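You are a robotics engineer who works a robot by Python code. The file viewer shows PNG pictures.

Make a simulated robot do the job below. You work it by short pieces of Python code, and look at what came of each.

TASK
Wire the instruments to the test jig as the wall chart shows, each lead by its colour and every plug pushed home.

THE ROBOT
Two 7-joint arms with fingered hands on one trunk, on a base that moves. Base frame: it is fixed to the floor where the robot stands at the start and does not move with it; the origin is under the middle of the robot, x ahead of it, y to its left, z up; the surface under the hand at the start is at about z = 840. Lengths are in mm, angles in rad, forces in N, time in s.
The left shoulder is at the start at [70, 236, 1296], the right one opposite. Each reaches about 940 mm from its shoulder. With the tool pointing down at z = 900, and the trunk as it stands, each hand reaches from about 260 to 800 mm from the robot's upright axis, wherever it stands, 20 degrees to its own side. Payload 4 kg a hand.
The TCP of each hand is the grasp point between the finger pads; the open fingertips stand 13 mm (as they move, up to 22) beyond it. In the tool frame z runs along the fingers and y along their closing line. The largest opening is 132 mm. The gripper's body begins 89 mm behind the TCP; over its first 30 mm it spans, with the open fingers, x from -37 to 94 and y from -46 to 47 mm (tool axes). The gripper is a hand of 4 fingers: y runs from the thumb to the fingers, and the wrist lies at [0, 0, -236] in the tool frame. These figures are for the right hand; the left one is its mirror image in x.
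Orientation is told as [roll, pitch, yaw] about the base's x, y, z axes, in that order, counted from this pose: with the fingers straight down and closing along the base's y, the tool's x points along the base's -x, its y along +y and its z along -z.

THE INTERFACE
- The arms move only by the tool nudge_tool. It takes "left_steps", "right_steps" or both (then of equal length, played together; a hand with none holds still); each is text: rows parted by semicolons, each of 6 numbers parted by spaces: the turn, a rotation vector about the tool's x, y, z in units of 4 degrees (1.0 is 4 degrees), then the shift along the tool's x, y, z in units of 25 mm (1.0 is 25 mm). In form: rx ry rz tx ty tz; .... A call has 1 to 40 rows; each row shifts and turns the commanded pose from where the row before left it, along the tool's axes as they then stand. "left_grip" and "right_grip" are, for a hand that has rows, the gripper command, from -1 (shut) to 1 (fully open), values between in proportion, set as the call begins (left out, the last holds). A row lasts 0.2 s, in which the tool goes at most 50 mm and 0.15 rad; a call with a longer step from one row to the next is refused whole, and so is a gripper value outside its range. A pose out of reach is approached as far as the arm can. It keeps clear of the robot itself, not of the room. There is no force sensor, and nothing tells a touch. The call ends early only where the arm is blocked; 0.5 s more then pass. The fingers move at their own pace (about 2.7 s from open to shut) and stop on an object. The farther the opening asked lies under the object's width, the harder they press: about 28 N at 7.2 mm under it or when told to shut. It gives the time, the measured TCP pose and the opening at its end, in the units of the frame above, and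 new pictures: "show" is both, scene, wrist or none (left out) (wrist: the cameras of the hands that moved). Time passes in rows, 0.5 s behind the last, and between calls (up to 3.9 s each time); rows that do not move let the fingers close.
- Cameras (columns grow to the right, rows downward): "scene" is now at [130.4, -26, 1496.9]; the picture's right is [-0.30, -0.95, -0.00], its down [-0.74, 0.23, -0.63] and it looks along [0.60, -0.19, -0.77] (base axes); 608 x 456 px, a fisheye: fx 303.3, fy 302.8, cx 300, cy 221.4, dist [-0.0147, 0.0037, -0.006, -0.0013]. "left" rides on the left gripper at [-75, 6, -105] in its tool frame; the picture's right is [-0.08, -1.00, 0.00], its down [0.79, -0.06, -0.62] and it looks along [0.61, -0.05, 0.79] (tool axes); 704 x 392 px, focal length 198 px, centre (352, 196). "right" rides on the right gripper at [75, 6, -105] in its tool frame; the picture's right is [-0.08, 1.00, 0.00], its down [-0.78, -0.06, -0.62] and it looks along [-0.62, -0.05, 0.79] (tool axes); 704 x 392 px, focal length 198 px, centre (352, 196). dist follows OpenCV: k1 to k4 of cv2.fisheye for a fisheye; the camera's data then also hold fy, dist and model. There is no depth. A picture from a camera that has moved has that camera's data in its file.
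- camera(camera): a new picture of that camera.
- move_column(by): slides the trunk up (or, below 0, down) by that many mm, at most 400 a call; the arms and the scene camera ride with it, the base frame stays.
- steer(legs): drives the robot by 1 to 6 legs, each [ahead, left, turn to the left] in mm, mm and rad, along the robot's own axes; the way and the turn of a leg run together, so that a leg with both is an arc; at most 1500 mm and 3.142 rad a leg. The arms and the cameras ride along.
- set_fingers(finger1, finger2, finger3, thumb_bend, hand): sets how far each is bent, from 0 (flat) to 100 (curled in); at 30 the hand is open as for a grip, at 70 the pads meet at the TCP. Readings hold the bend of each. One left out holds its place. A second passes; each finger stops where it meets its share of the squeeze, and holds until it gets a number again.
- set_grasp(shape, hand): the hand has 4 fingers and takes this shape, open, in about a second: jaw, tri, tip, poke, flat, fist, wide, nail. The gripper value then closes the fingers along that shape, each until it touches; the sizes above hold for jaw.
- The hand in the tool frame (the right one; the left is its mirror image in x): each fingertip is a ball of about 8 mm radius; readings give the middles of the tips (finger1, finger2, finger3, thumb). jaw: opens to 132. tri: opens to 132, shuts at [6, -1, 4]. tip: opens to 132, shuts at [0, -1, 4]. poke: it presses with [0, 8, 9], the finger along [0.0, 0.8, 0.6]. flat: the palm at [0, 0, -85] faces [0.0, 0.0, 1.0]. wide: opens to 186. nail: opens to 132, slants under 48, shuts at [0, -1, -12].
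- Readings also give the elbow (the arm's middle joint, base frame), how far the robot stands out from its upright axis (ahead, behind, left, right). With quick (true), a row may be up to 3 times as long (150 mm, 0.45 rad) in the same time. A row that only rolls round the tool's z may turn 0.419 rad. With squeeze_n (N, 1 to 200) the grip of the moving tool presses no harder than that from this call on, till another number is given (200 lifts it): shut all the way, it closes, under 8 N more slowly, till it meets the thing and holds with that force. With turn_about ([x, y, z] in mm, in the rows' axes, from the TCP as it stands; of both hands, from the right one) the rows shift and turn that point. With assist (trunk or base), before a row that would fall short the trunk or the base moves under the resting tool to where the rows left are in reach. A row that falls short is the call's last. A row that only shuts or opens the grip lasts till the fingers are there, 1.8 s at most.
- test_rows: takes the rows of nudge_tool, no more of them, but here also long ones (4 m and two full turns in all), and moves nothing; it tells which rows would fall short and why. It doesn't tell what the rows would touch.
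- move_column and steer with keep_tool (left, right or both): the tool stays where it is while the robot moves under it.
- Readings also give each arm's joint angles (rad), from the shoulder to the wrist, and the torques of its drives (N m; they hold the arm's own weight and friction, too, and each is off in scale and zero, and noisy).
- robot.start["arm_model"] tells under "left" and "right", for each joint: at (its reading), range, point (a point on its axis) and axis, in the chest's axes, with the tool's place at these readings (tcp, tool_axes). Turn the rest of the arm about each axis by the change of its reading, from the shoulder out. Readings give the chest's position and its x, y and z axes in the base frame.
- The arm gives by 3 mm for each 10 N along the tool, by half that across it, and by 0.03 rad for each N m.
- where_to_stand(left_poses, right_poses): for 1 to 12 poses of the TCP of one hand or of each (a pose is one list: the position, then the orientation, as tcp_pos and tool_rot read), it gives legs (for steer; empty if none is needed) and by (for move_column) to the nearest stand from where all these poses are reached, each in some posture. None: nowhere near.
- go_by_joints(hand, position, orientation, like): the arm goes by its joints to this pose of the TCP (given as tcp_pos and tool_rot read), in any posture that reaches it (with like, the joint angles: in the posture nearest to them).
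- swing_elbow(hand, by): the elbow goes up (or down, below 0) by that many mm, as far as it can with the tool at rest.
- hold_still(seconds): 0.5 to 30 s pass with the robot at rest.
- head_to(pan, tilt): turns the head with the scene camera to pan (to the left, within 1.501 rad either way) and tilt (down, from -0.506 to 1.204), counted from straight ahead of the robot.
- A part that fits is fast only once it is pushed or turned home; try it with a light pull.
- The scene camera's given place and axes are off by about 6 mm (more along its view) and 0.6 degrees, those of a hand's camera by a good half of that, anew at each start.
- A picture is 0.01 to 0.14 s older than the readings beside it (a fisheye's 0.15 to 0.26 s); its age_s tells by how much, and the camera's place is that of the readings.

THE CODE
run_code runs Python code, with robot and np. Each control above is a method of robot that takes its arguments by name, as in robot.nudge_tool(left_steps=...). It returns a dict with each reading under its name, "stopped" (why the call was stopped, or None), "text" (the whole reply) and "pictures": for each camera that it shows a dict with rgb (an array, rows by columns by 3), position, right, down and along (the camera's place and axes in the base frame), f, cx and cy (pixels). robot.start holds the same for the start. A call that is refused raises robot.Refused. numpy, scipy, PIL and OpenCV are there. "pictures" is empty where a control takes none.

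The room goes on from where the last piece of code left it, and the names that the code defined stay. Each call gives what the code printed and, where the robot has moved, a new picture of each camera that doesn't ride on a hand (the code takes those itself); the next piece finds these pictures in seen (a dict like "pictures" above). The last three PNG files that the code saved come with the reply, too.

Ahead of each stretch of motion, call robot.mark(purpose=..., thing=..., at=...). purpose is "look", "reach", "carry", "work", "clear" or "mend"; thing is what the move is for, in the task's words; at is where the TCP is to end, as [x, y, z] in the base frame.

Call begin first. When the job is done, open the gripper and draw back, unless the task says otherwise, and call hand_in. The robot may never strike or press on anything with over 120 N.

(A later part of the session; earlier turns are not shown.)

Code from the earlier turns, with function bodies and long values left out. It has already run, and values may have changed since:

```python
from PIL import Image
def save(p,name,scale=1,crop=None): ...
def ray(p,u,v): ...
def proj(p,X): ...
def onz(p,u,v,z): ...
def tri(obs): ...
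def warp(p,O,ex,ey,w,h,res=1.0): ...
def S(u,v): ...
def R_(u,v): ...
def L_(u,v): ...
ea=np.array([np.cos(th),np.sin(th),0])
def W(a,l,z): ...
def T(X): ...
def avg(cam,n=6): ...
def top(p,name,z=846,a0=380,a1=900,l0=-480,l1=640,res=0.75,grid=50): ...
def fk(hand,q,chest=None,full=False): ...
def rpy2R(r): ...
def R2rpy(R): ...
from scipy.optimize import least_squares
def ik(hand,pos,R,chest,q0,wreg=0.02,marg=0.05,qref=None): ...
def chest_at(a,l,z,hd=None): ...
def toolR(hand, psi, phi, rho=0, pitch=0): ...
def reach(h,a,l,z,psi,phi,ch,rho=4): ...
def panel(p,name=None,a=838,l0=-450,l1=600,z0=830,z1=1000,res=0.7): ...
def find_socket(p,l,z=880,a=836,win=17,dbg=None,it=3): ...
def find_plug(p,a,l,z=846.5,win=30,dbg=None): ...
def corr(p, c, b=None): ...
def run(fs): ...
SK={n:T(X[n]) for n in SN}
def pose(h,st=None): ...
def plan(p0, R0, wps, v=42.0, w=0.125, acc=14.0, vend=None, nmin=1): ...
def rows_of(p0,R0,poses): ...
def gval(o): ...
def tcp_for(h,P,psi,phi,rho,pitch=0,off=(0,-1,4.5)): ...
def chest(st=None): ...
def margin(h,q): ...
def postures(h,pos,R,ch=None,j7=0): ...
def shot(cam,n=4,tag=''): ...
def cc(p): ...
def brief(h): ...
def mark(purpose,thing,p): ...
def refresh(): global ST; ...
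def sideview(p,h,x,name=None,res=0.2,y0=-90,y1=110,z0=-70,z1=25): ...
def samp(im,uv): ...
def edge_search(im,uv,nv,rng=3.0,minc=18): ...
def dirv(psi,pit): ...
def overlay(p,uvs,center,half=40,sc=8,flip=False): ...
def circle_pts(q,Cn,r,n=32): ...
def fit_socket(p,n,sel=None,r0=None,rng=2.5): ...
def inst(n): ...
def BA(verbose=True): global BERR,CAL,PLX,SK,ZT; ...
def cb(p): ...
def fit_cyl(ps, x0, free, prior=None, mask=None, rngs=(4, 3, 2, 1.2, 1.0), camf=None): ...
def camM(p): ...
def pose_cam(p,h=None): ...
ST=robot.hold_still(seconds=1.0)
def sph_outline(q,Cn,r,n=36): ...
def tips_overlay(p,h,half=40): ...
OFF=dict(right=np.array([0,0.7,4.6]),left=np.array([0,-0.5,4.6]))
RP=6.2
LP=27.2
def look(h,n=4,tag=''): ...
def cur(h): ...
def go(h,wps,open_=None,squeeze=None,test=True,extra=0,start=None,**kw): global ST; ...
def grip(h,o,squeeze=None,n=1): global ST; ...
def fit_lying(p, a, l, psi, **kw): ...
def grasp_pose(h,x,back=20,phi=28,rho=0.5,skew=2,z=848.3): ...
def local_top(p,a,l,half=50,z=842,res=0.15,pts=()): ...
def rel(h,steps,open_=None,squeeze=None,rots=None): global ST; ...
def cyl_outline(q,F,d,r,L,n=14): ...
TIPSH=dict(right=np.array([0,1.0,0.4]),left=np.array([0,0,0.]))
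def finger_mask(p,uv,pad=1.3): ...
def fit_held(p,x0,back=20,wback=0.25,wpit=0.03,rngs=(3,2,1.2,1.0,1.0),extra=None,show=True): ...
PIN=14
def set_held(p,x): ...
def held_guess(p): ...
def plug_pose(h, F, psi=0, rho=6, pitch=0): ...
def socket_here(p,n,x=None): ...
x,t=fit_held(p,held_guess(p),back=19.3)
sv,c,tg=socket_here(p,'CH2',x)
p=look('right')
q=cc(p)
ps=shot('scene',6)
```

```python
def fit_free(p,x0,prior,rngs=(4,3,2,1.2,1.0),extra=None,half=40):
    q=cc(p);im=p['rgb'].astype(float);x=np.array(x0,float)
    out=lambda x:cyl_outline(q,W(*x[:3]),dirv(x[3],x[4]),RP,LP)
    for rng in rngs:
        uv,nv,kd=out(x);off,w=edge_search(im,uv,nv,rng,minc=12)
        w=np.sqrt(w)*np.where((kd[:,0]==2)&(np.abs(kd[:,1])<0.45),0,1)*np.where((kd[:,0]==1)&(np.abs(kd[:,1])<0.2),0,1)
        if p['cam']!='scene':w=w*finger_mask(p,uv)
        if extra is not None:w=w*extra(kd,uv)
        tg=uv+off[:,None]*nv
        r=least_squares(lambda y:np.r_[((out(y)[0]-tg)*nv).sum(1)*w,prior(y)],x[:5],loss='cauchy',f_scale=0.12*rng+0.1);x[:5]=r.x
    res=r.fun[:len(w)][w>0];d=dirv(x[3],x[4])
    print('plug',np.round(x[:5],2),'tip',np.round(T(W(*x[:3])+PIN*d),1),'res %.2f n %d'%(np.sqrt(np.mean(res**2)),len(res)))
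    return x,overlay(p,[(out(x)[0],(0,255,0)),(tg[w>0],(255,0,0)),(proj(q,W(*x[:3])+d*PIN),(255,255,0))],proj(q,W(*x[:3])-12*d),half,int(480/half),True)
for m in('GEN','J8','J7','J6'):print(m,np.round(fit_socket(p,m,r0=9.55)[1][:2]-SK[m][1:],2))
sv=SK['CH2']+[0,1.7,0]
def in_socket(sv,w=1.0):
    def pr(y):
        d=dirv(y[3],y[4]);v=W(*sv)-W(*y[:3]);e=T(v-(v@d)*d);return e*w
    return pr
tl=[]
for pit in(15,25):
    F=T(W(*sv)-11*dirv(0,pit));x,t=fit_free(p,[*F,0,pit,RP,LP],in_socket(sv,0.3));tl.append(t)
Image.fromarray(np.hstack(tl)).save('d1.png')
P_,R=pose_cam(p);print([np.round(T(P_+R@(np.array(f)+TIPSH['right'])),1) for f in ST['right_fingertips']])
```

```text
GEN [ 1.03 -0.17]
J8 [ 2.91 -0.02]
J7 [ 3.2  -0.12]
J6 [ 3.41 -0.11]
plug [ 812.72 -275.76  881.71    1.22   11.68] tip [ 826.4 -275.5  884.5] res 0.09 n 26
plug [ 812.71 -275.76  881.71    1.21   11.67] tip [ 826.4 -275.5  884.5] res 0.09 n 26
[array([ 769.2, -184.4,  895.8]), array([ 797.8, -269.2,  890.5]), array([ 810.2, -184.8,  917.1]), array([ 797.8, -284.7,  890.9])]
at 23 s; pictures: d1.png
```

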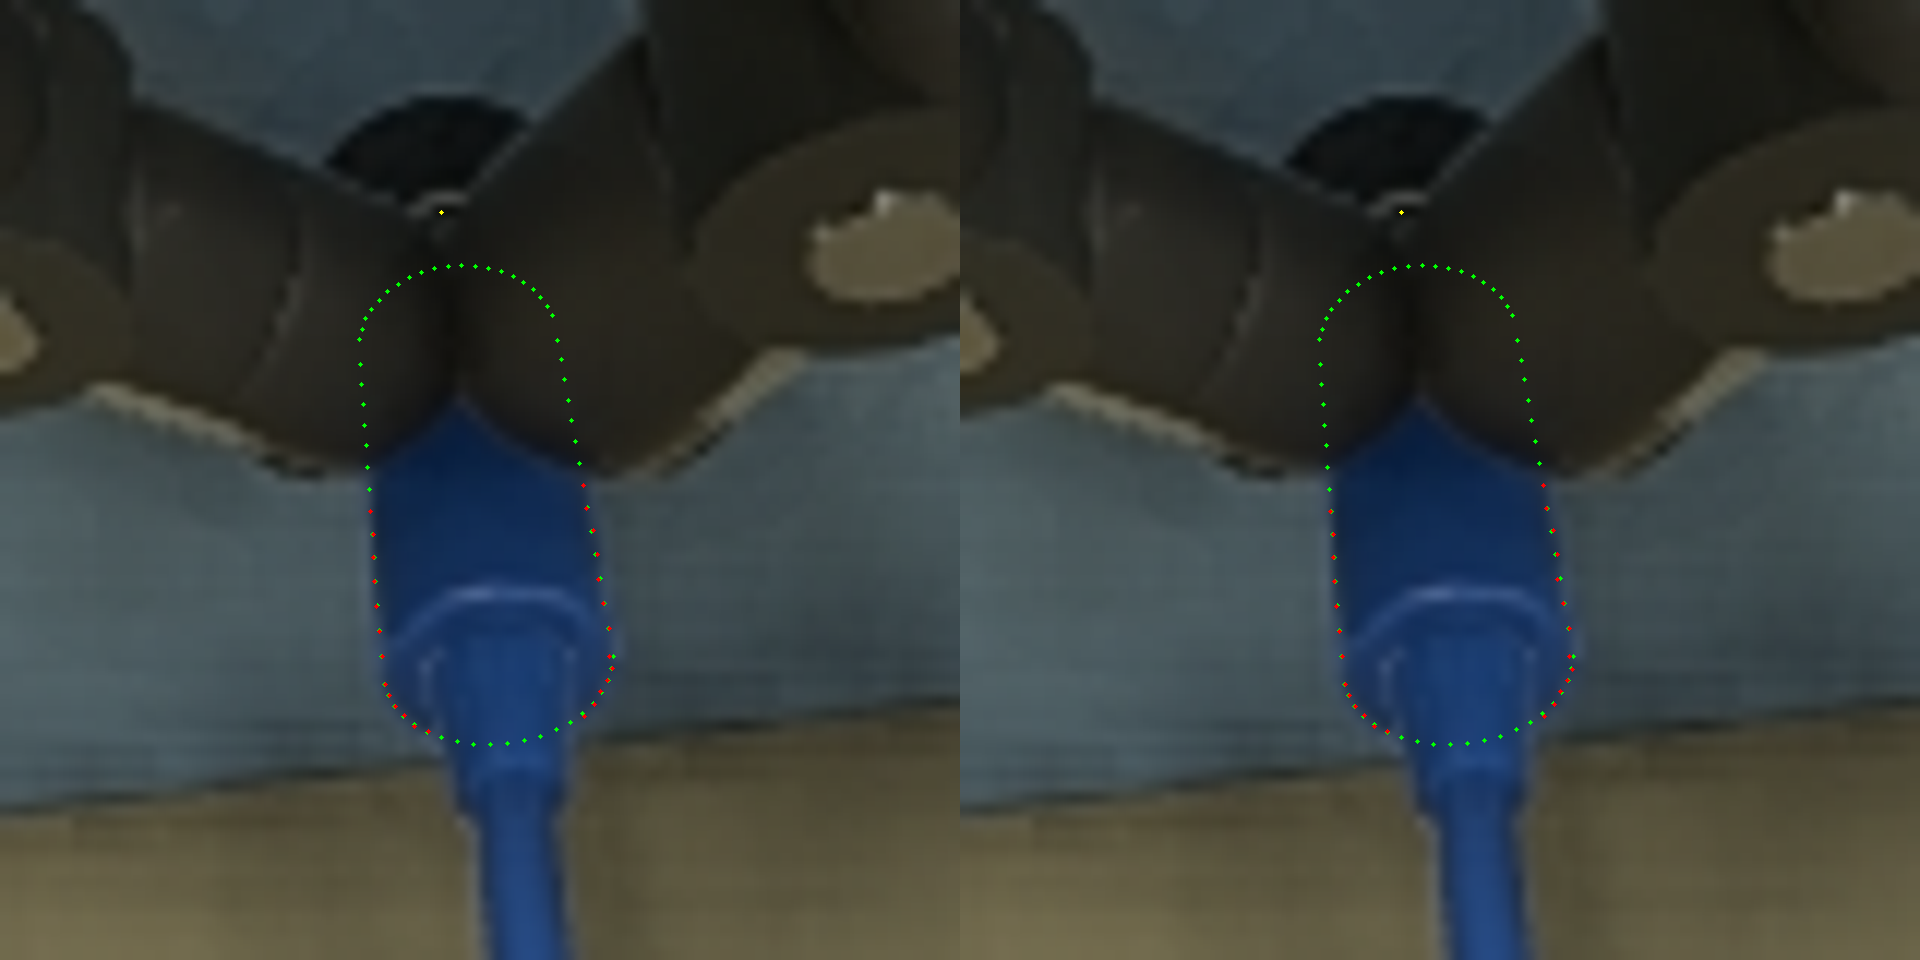

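```python
mark('mend','blue lead, plug in SCOPE CH2',cur('right')[0])
grip('right',22)
p=look('right')
x,t=fit_free(p,[812.7,-275.8,882.7,1,6,RP,LP],in_socket(sv,0.3));Image.fromarray(t).save('d1.png');save(p,'r0.png',2)
```

```text
right t=23.7 stop None tcp [ 796.2 -276.6  894.2] open 22.8 q [ 0.5   0.89 -0.88  1.52 -0.68 -0.53 -0.03] chestz 1443.6
  tips [[22.6, 102.3, -12.2], [0.1, 19.0, 5.2], [-22.9, 102.1, -12.3], [-0.7, -20.6, 4.6]] [1.0, 63.0, 1.0, 63.0]
plug [ 8.1183e+02 -2.7600e+02  8.8374e+02  3.3000e-01  1.2220e+01] tip [ 825.5 -275.9  886.7] res 0.19 n 57
at 24 s; pictures: scene, d1.png, r0.png
```

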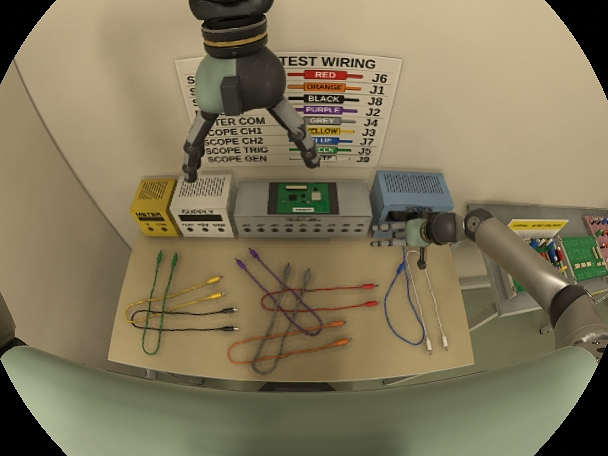

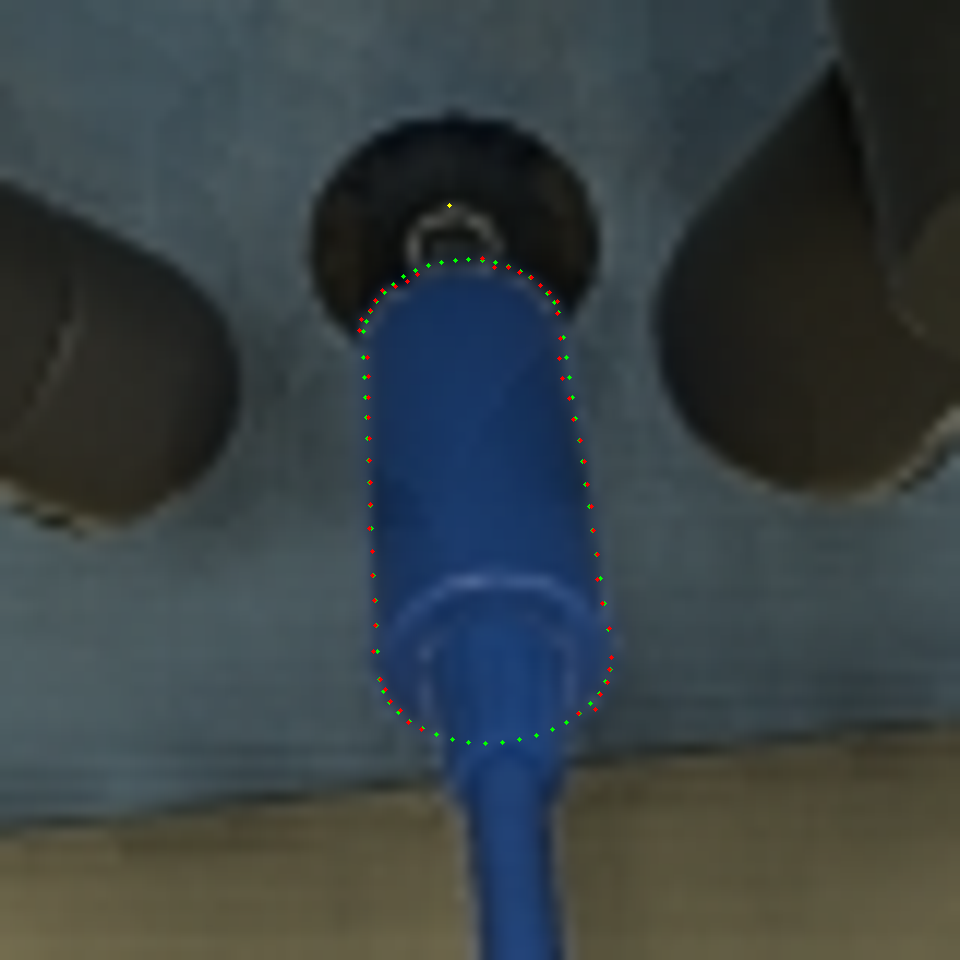

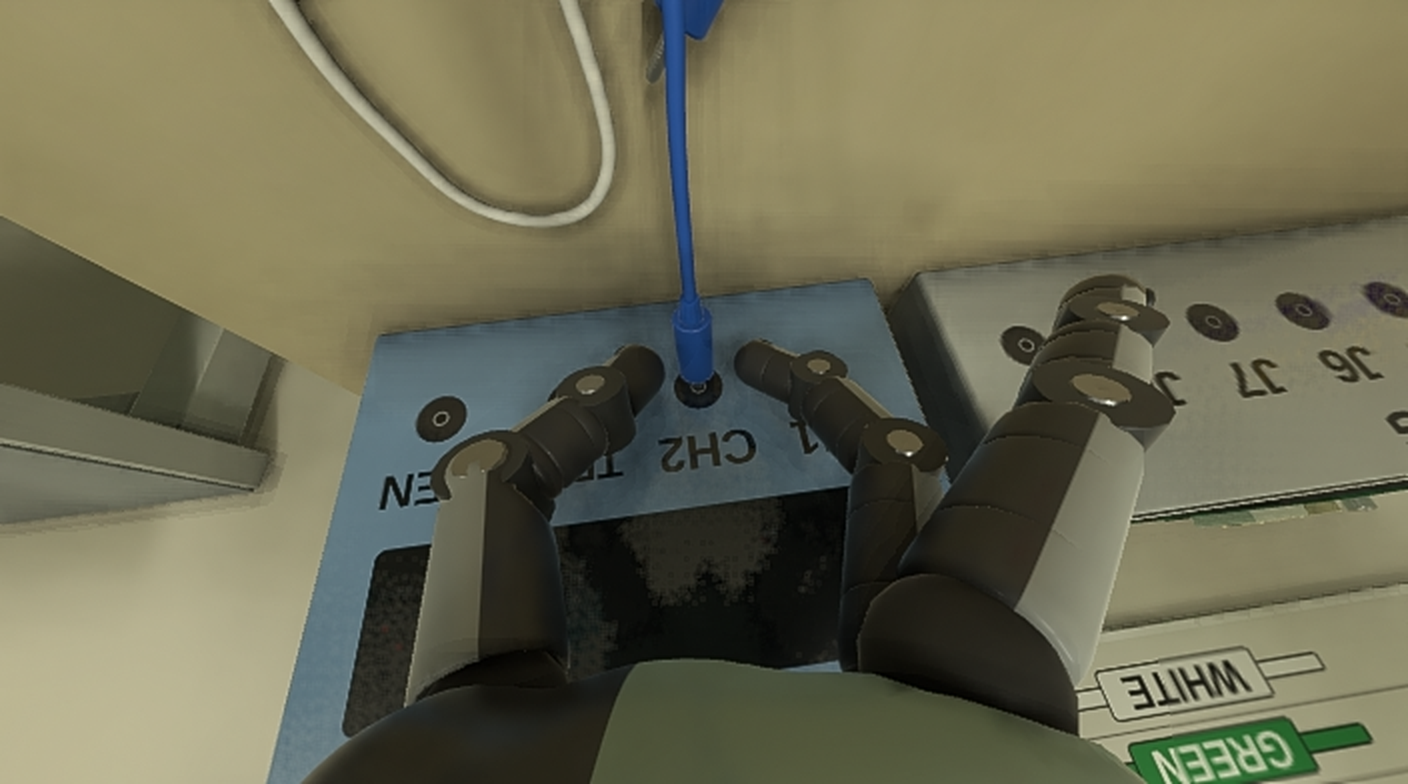

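```python
sv,c,tg=socket_here(p,'CH2',x)
for w_ in(1,3):
    x,t=fit_free(p,[816,-275.8,882.5,1,11,RP,LP],in_socket(sv,w_),extra=lambda kd,uv:np.where((kd[:,0]==1)&(np.abs(kd[:,1])<0.5),0,1))
Image.fromarray(t).save('d1.png')
```

```text
socket CH2 offset from map [ 1.77 -0.25] ok 1.00 n 21
plug [ 8.1189e+02 -2.7597e+02  8.8380e+02  4.1000e-01  1.2430e+01] tip [ 825.6 -275.9  886.8] res 0.17 n 52
plug [ 8.1195e+02 -2.7593e+02  8.8377e+02  5.2000e-01  1.2470e+01] tip [ 825.6 -275.8  886.8] res 0.18 n 52
at 24 s; pictures: d1.png
```

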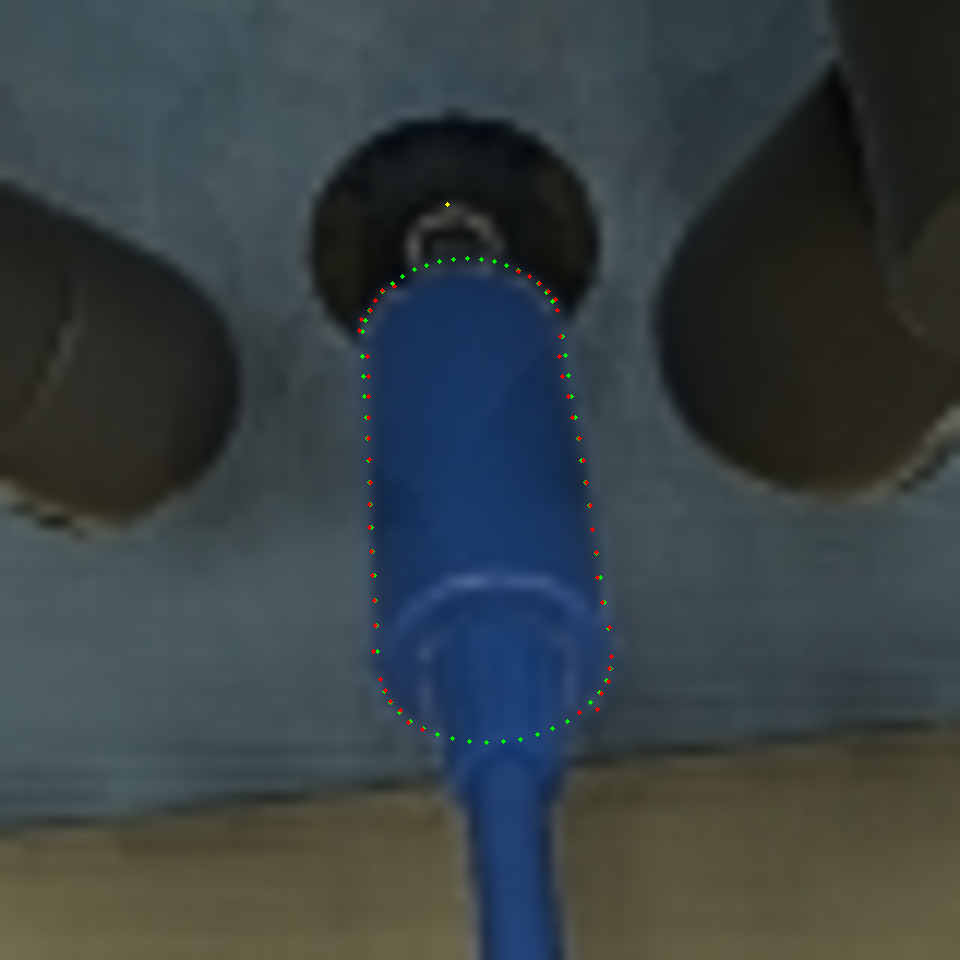

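```python
RP=6.28;LP=27.5
def solve_edges(out,tg,nv,w,x,prior,fs):
    for k in range(4):
        e=((out(x)[0]-tg)*nv).sum(1);ww=w/np.sqrt(1+(e/fs)**2) if k or fs<0.5 else w/np.sqrt(1+(e/(3*fs))**2)
        x=least_squares(lambda y:np.r_[((out(y)[0]-tg)*nv).sum(1)*ww,prior(y)],x,method='lm').x
    return x,((out(x)[0]-tg)*nv).sum(1)[w>0]
def fit_free(p,x0,prior,rngs=(4,3,2,1.2,1.0),extra=None,half=40,show=True,fingers=True):
    q=cc(p);im=p['rgb'].astype(float);x=np.array(x0[:5],float)
    out=lambda x:cyl_outline(q,W(*x[:3]),dirv(x[3],x[4]),RP,LP)
    for rng in rngs:
        uv,nv,kd=out(x);off,w=edge_search(im,uv,nv,rng,minc=12)
        w=np.sqrt(w)*np.where((kd[:,0]==2)&(np.abs(kd[:,1])<0.45),0,1)*np.where((kd[:,0]==1)&(np.abs(kd[:,1])<0.25),0,1)
        if p['cam']!='scene' and fingers:w=w*finger_mask(p,uv)
        if extra is not None:w=w*extra(kd,uv)
        tg=uv+off[:,None]*nv
        x,res=solve_edges(out,tg,nv,w,x,prior,0.15*rng+0.1)
    d=dirv(x[3],x[4])
    if show:print('plug',np.round(x,2).tolist(),'tip',np.round(T(W(*x[:3])+PIN*d),1),'res %.2f med %.2f n %d'%(np.sqrt(np.mean(res**2)),np.median(np.abs(res)),len(res)))
    return x,overlay(p,[(out(x)[0],(0,255,0)),(tg[w>0],(255,0,0)),(proj(q,W(*x[:3])+d*PIN),(255,255,0))],proj(q,W(*x[:3])-10*d),half,int(360/half),True)
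def pinch_rel(p,x):
    h=p['cam'];P_,R=pose_cam(p);ft=np.array(p['st'][h+'_fingertips']);c=(ft[1]+ft[3])/2+TIPSH[h]+[0,0.5,0]
    v=P_+R@c-W(*x[:3]);d=dirv(x[3],x[4]);y=R[:,1]-(R[:,1]@d)*d;y/=np.linalg.norm(y);up=np.cross(d,y)*(1 if h=='right' else -1)
    return np.array([-v@d,v@y,v@up])
def fit_held(p,x0,back=20,wback=0.3,wpit=0.04,wyaw=0.03,rngs=(3,2,1.2,1.0,1.0),extra=None,sock=None,ws=0.5):
    def prior(y):
        r=[(pinch_rel(p,y)[0]-back)*wback,(y[4]-x0[4])*wpit,(y[3]-x0[3])*wyaw]
        return np.r_[r,in_socket(sock,ws)(y)] if sock is not None else np.array(r)
    x,t=fit_free(p,x0,prior,rngs,extra,half=30);print('  pinch back, side, up',np.round(pinch_rel(p,x),1))
    return x,t
for w_ in(0.01,1):
    x,t=fit_free(p,[816,-275.8,882.5,1,11],in_socket(sv,w_),extra=lambda kd,uv:np.where((kd[:,0]==1)&(np.abs(kd[:,1])<0.5),0,1))
Image.fromarray(t).save('d1.png')
```

```text
plug [813.34, -275.95, 883.05, 0.32, 12.45] tip [ 827.  -275.9  886.1] res 0.22 med 0.12 n 52
plug [815.49, -275.88, 882.0, 0.19, 13.65] tip [ 829.1 -275.8  885.3] res 0.25 med 0.19 n 52
at 24 s; pictures: d1.png
```

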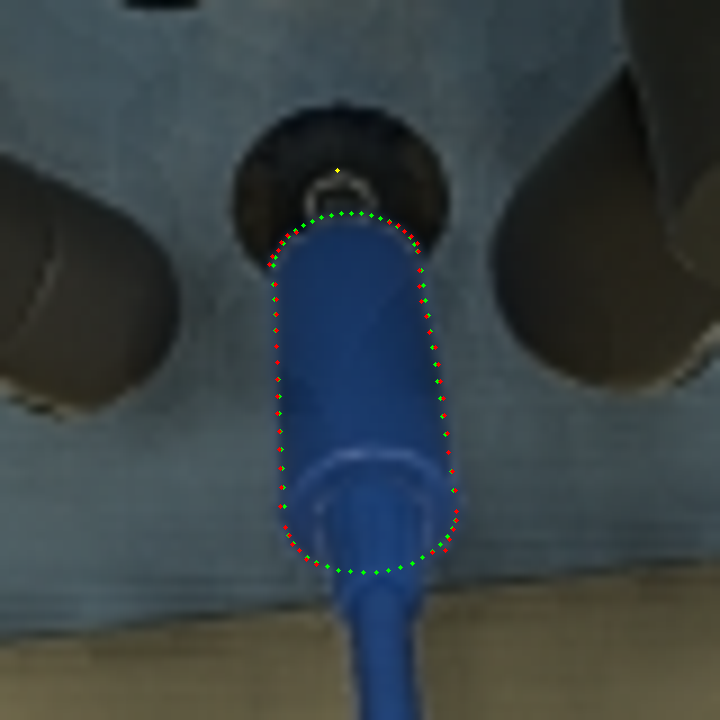

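```python
OFF['right']=np.array([0,0.7,4.6])
Pp=T(W(*x[:3])-20*dirv(x[3],x[4]));Pp[2]-=0.7
G=tcp_for('right',Pp,6,28,5,off=OFF['right'])
mark('mend','blue lead, plug in SCOPE CH2',G[0])
go('right',[G],v=6,acc=5)
p=look('right');x,t=fit_free(p,x,in_socket(socket_here(p,'CH2',x)[0],1));print(pinch_rel(p,x))
Image.fromarray(t).save('d1.png')
```

```text
right t=24.7 stop None tcp [ 794.5 -277.3  880.8] open 22.1 q [ 0.5   0.88 -0.91  1.48 -0.66 -0.49 -0.1 ] chestz 1443.6
  rows 3 err [ 1.4 -1.9  0.1] [ 0.0015  0.0043 -0.002 ] tips [[0.1, 19.0, 5.2], [-0.7, -20.6, 4.6]]
socket CH2 offset from map [0.38 0.55] ok 1.00 n 21
plug [815.63, -277.23, 882.72, 0.13, 12.99] tip [ 829.3 -277.2  885.9] res 0.20 med 0.10 n 56
[18.66278245 -0.68324462 -2.37590513]
at 25 s; pictures: scene, d1.png
```

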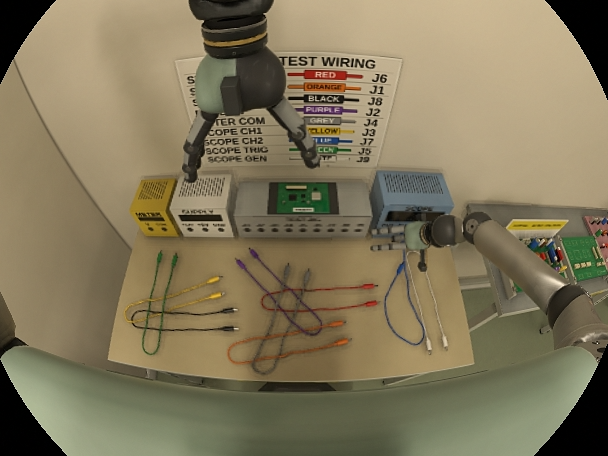

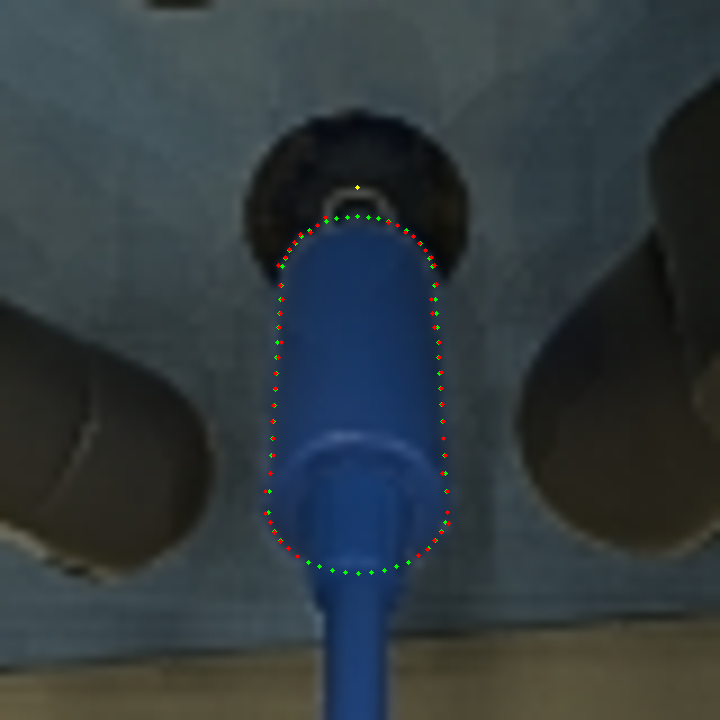

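```python
rel('right',[(-1.5,0.3,0.8),(0,0,0),(0,0,0),(0,0,0),(0,0,0)],open_=0)
print(ST['right_fingertips'],ST['right_bend'])
p=look('right');sv=socket_here(p,'CH2',x)[0];x,t=fit_held(p,x,back=20,wback=0.1,sock=sv,ws=1)
Image.fromarray(t).save('d1.png')
```

```text
right t=26.2 stop None tcp [ 794.3 -277.5  881.9] open 9.2 q [ 0.5   0.88 -0.91  1.49 -0.66 -0.5  -0.09] chestz 1444.0
  asked [-1.5  0.3  0.8] moved [-0.9 -0.5 -0.2] turned [0.02 0.01 0.07] tips [[-0.1, 9.4, 4.3], [0.3, -12.2, 2.1]] tq [14.68, 7.37, 7.5, 3.74, 0.76, 0.23, -0.02]
[[23.7, 92.8, -5.2], [-0.1, 9.4, 4.3], [-22.8, 93.1, -4.6], [0.3, -12.2, 2.1]] [10.0, 69.0, 10.0, 67.0]
socket CH2 offset from map [0.22 0.24] ok 1.00 n 21
plug [814.03, -277.72, 883.71, 2.8, 4.2] tip [ 828.  -277.   884.7] res 0.32 med 0.26 n 29
  pinch back, side, up [18.5 -0.9 -5.1]
at 26 s; pictures: scene, d1.png
```

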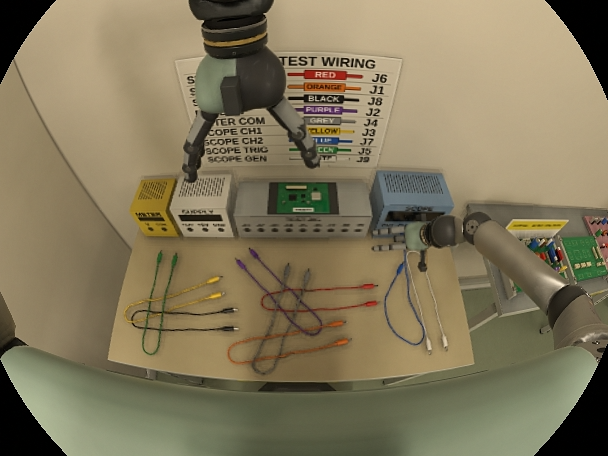

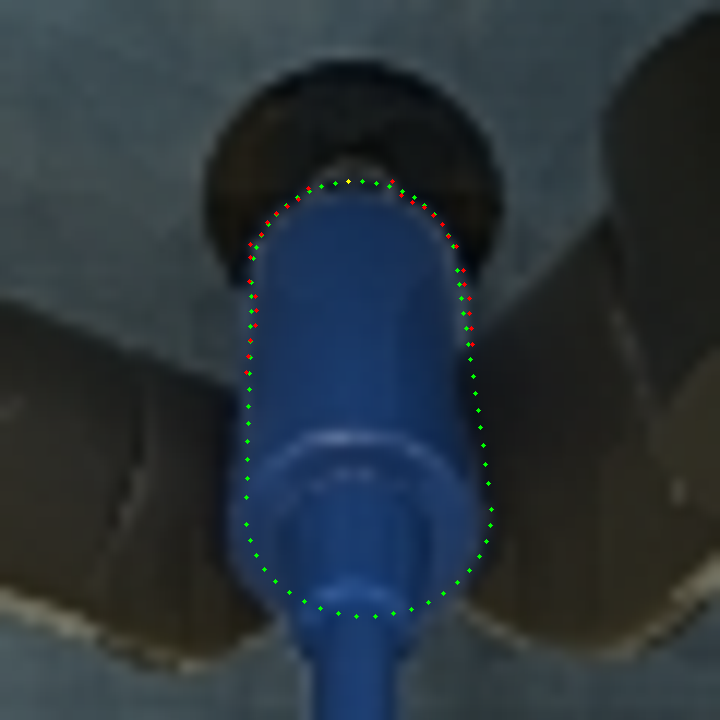

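```python
mark('work','blue lead, plug into SCOPE CH2',cur('right')[0]+11*ea)
rel('right',[(0.5,0,1.5),(2.5,0,0.3),(2.5,0,0),(2.5,0,0),(2.5,0,0),(1.5,0,0)])
p=look('right');sv=socket_here(p,'CH2',x)[0];x,t=fit_held(p,[823,sv[1],sv[2],0,0],back=19,wback=0.02,sock=sv,ws=1)
for m in('GEN','J7','J6'):print(m,np.round(fit_socket(p,m,r0=9.55)[1][:2]-SK[m][1:],2))
Image.fromarray(t).save('d1.png');save(p,'r0.png',2)
```

```text
right t=27.6 stop None tcp [ 800.  -278.6  882.8] open 9.2 q [ 0.52  0.87 -0.91  1.46 -0.68 -0.49 -0.1 ] chestz 1443.9
  asked [12.  -0.   1.8] moved [6.  0.7 0.6] turned [-0.07  0.23  0.24] tips [[-0.1, 9.4, 4.3], [0.3, -12.2, 2.1]] tq [19.9, 6.75, 10.28, 3.9, 3.11, 0.42, -0.1]
socket CH2 offset from map [ 0.82 -0.12] ok 1.00 n 20
plug [812.33, -277.57, 886.02, 3.21, -8.62] tip [ 826.1 -276.8  883.9] res 0.23 med 0.15 n 34
  pinch back, side, up [ 9.  -1.  -9.6]
GEN [ 0.83 -0.12]
J7 [ 1.46 -0.26]
J6 [ 1.63 -0.33]
at 28 s; pictures: scene, d1.png, r0.png
```

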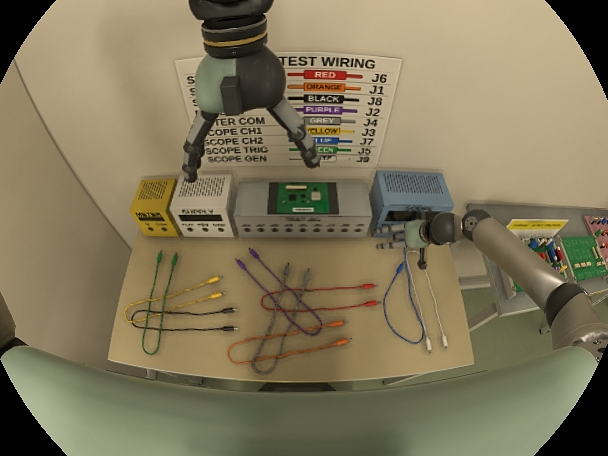

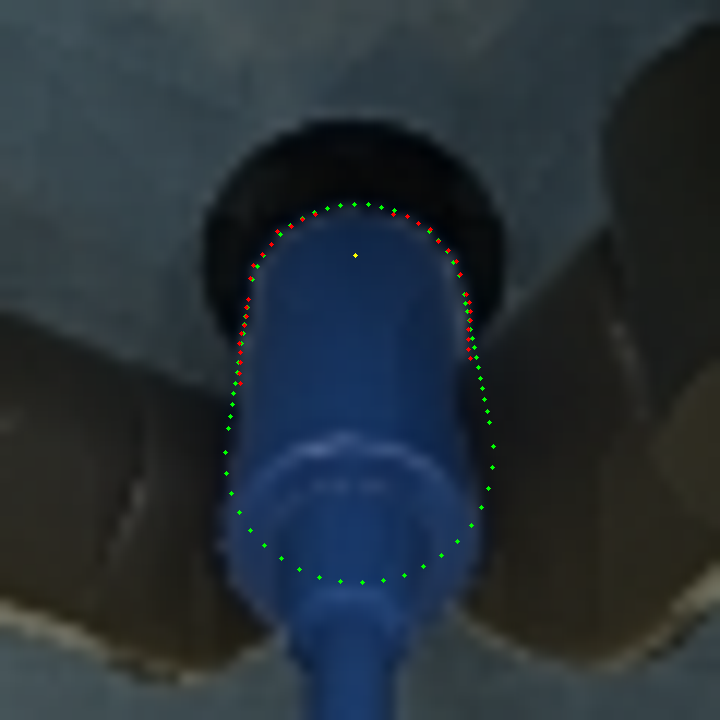

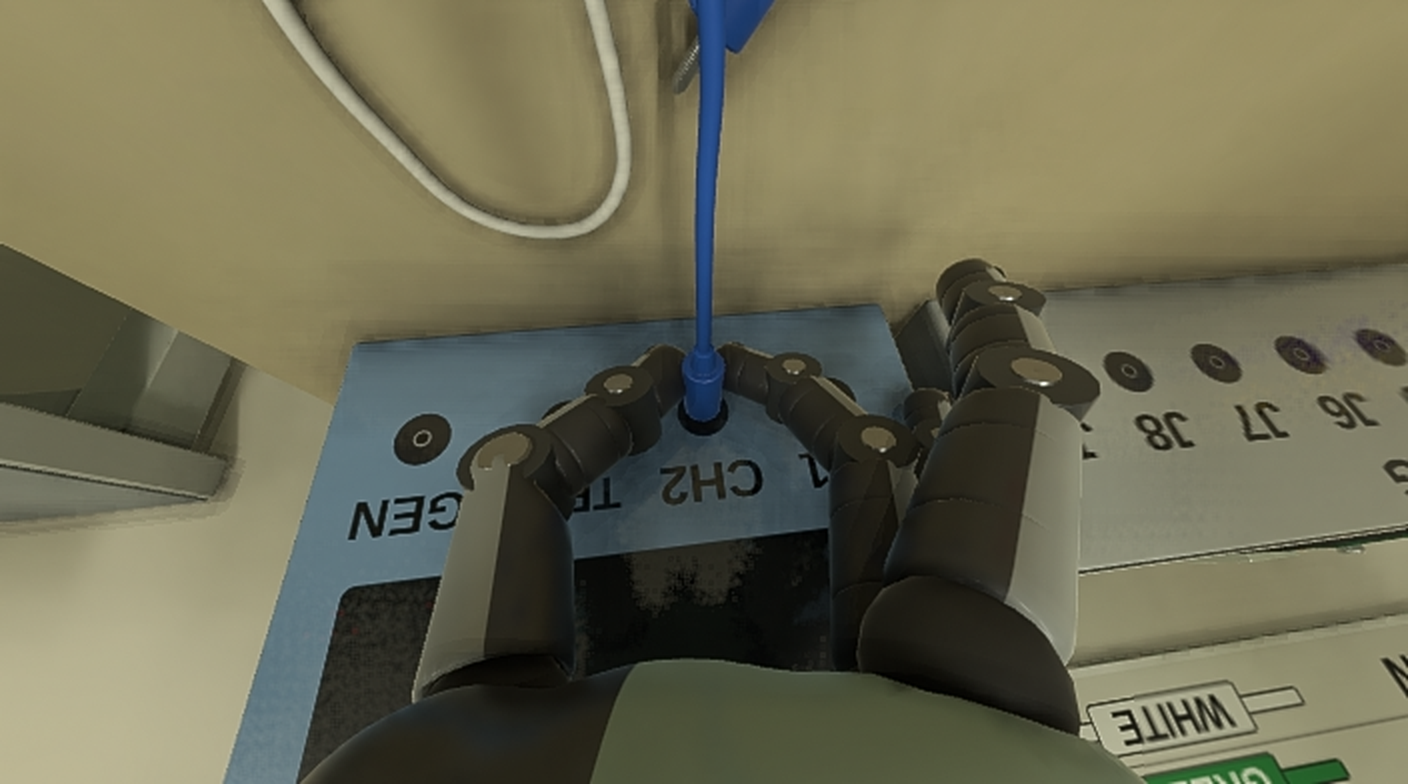

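```python
print(ST['right_fingertips'],ST['right_bend'],ST['right_opening'])
P_,R=pose_cam(p);print([np.round(T(P_+R@(np.array(f))),1) for f in ST['right_fingertips']])
P_,R=pose('right');print([np.round(T(P_+R@(np.array(f))),1) for f in ST['right_fingertips']])
def jac_force(h,tq,tq0):
    q=np.array(ST[h+'_joint angles']);pos,Rt,pts=fk(h,q,chest(),True)
    J=np.array([np.r_[np.cross(a,pos-pp)/1000,a] for pp,a in pts])
    d=np.array(tq)-np.array(tq0);f=np.linalg.lstsq(J[:,:3],d,rcond=None)[0];w=np.linalg.lstsq(J,d,rcond=None)[0]
    return np.round(T(f),1),np.round(d-J[:,:3]@f,2),np.round(T(w[:3]),1),np.round(T(w[3:]),2)
print(jac_force('right',ST['right_joint torques'],[14.68, 7.37, 7.5, 3.74, 0.76, 0.23, -0.02]))
ps=shot('scene',6);Image.fromarray(overlay(ps,[],proj(cc(ps),W(800,-256,890)),40,12)).save('d2.png')
Image.fromarray(overlay(p,[],(440,200),50,9,True)).save('d1.png')
```

```text
[[23.1, 78.4, 4.7], [-0.1, 9.4, 4.3], [-23.2, 79.0, 4.1], [0.3, -12.2, 2.1]] [26.0, 69.0, 25.0, 67.0] 9.2
[array([ 773.8, -201.9,  873.2]), array([ 801.5, -269.1,  878.1]), array([ 814.4, -198.9,  895.1]), array([ 802.5, -290.7,  878. ])]
[array([ 773.4, -201.6,  874.9]), array([ 801. , -268.7,  879.9]), array([ 814.1, -198.6,  896.8]), array([ 802. , -290.4,  879.7])]
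(array([ 9.2,  0.4, -0.5]), array([ 0.32,  0.11, -0.5 , -0.01,  0.06,  0.14, -0.08]), array([ 9.9,  0.2, -1.1]), array([-0.03, -0.02,  0.3 ]))
at 28 s; pictures: d2.png, d1.png
```

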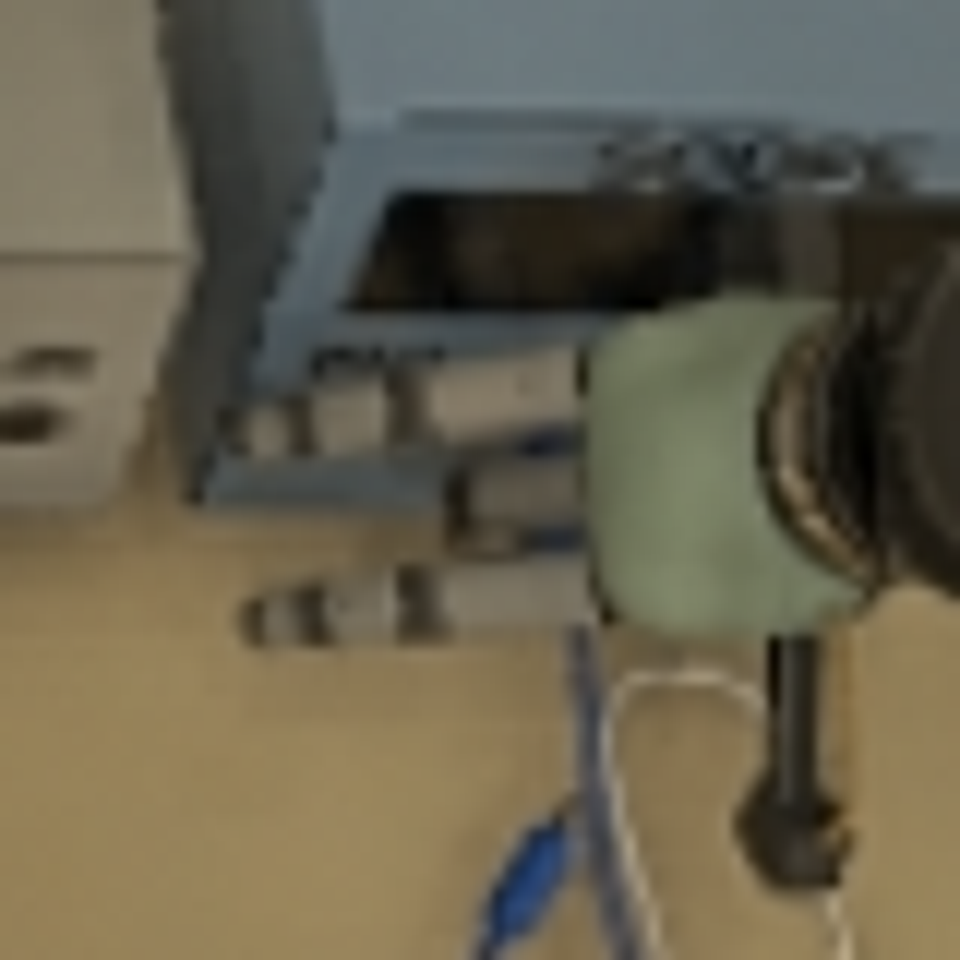

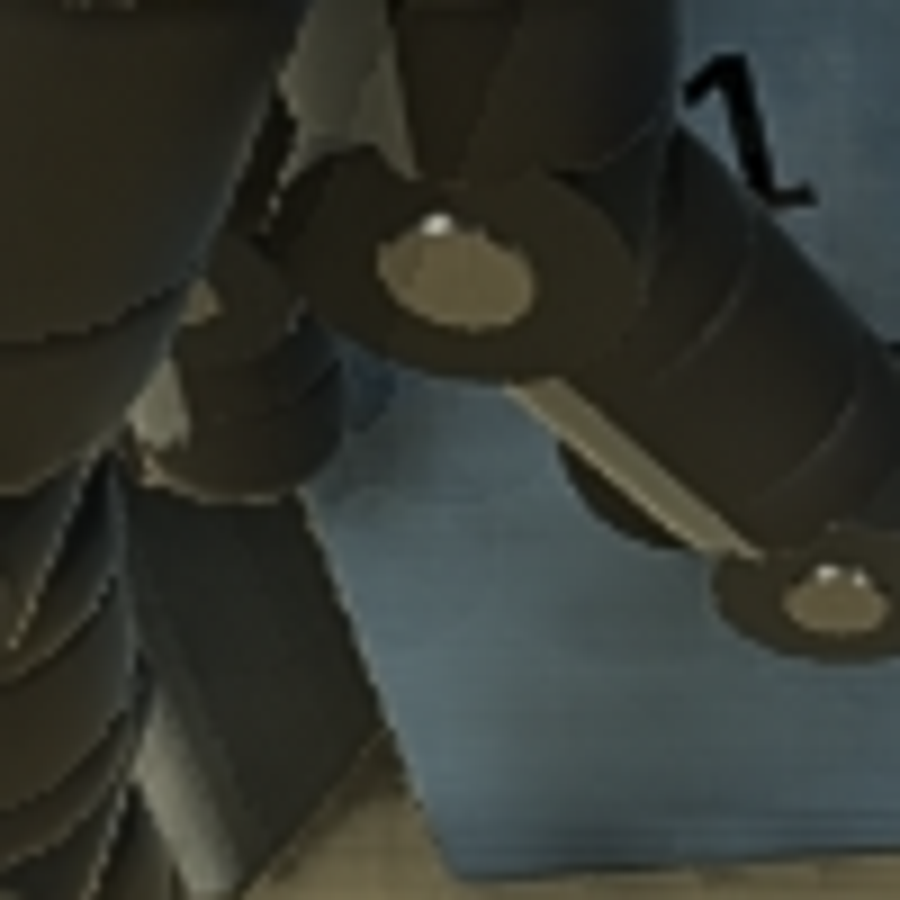

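```python
TQ0=[14.68, 7.37, 7.5, 3.74, 0.76, 0.23, -0.02]
p_prev=p
rel('right',[(2.5,0,0),(2.5,0,0),(2.5,0,0)])
print(jac_force('right',ST['right_joint torques'],TQ0),ST['right_fingertips'])
p=look('right');sv=socket_here(p,'CH2',x)[0]
for m in('GEN','J7','J6'):print(m,np.round(fit_socket(p,m,r0=9.55)[1][:2]-SK[m][1:],2))
Image.fromarray(np.hstack([overlay(q,[],(352,192),30,14,True) for q in(p_prev,p)])).save('d1.png')
```

```text
right t=28.7 stop None tcp [ 804.6 -277.8  881.6] open 9.6 q [ 0.53  0.86 -0.91  1.43 -0.68 -0.48 -0.11] chestz 1444.2
  asked [ 7.5 -0.   0. ] moved [ 4.2  0.7 -1.1] turned [-0.06  0.21  0.23] tips [[-0.1, 9.4, 4.3], [0.0, -11.6, 1.6]] tq [22.87, 6.33, 11.98, 4.68, 4.52, 0.56, 0.16]
(array([13.2,  1. ,  0.9]), array([ 0.34,  0.18, -0.69,  0.09,  0.29,  0.1 ,  0.18]), array([12.8,  1.1,  0.5]), array([-0.14, -0.37,  0.04])) [[23.1, 78.4, 4.7], [-0.1, 9.4, 4.3], [-23.2, 79.0, 4.1], [0.0, -11.6, 1.6]]
socket CH2 offset from map [ 1.71 -0.46] ok 1.00 n 17
GEN [ 1.57 -0.54]
J7 [ 3.02 -0.39]
J6 [ 3.39 -0.39]
at 29 s; pictures: scene, d1.png
```

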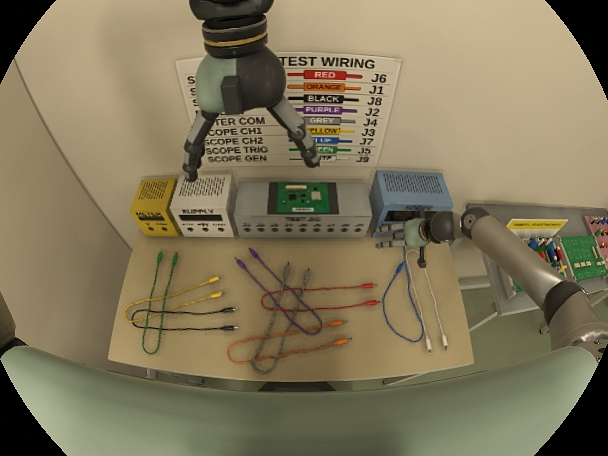

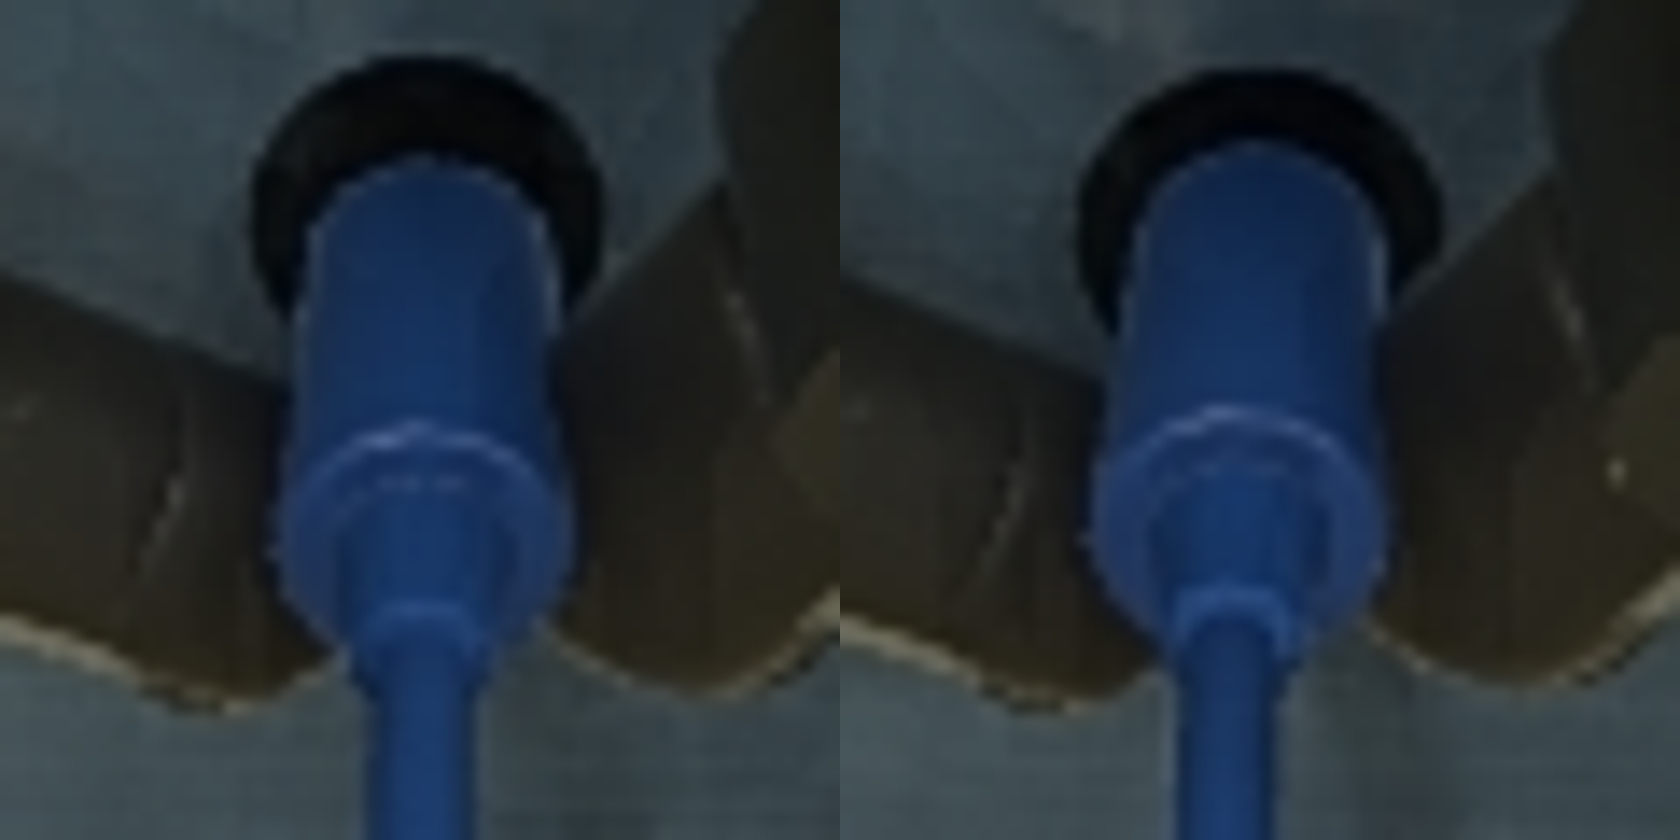

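```python
p_prev=p
rel('right',[(2.5,0,0.5),(2.5,0,0.5)])
print(jac_force('right',ST['right_joint torques'],TQ0),ST['right_fingertips'])
p=look('right');sv=socket_here(p,'CH2',x)[0]
for m in('GEN','J7','J6'):print(m,np.round(fit_socket(p,m,r0=9.55)[1][:2]-SK[m][1:],2))
Image.fromarray(np.hstack([overlay(q,[],(352,192),30,14,True) for q in(p_prev,p)])).save('d1.png')
```

```text
right t=29.5 stop None tcp [ 806.1 -277.5  880.4] open 9.5 q [ 0.54  0.85 -0.91  1.41 -0.69 -0.47 -0.13] chestz 1443.6
  asked [ 5. -0.  1.] moved [ 1.7 -0.6  1.2] turned [-0.24  0.14  0.81] tips [[-0.1, 9.4, 4.3], [0.2, -10.1, 0.5]] tq [25.51, 4.84, 13.69, 4.38, 5.79, 0.43, 0.4]
(array([21.2,  2. , -2.7]), array([ 0.38,  0.04, -0.52,  0.01, -0.06, -0.13,  0.42]), array([21.4,  2.8, -1.8]), array([-0.38,  0.53, -0.3 ])) [[23.1, 78.4, 4.7], [-0.1, 9.4, 4.3], [-24.1, 80.1, 3.4], [0.2, -10.1, 0.5]]
socket CH2 offset from map [1.66 0.91] ok 1.00 n 15
GEN [1.03 0.93]
J7 [2.85 0.48]
J6 [3.08 0.41]
at 29 s; pictures: scene, d1.png
```

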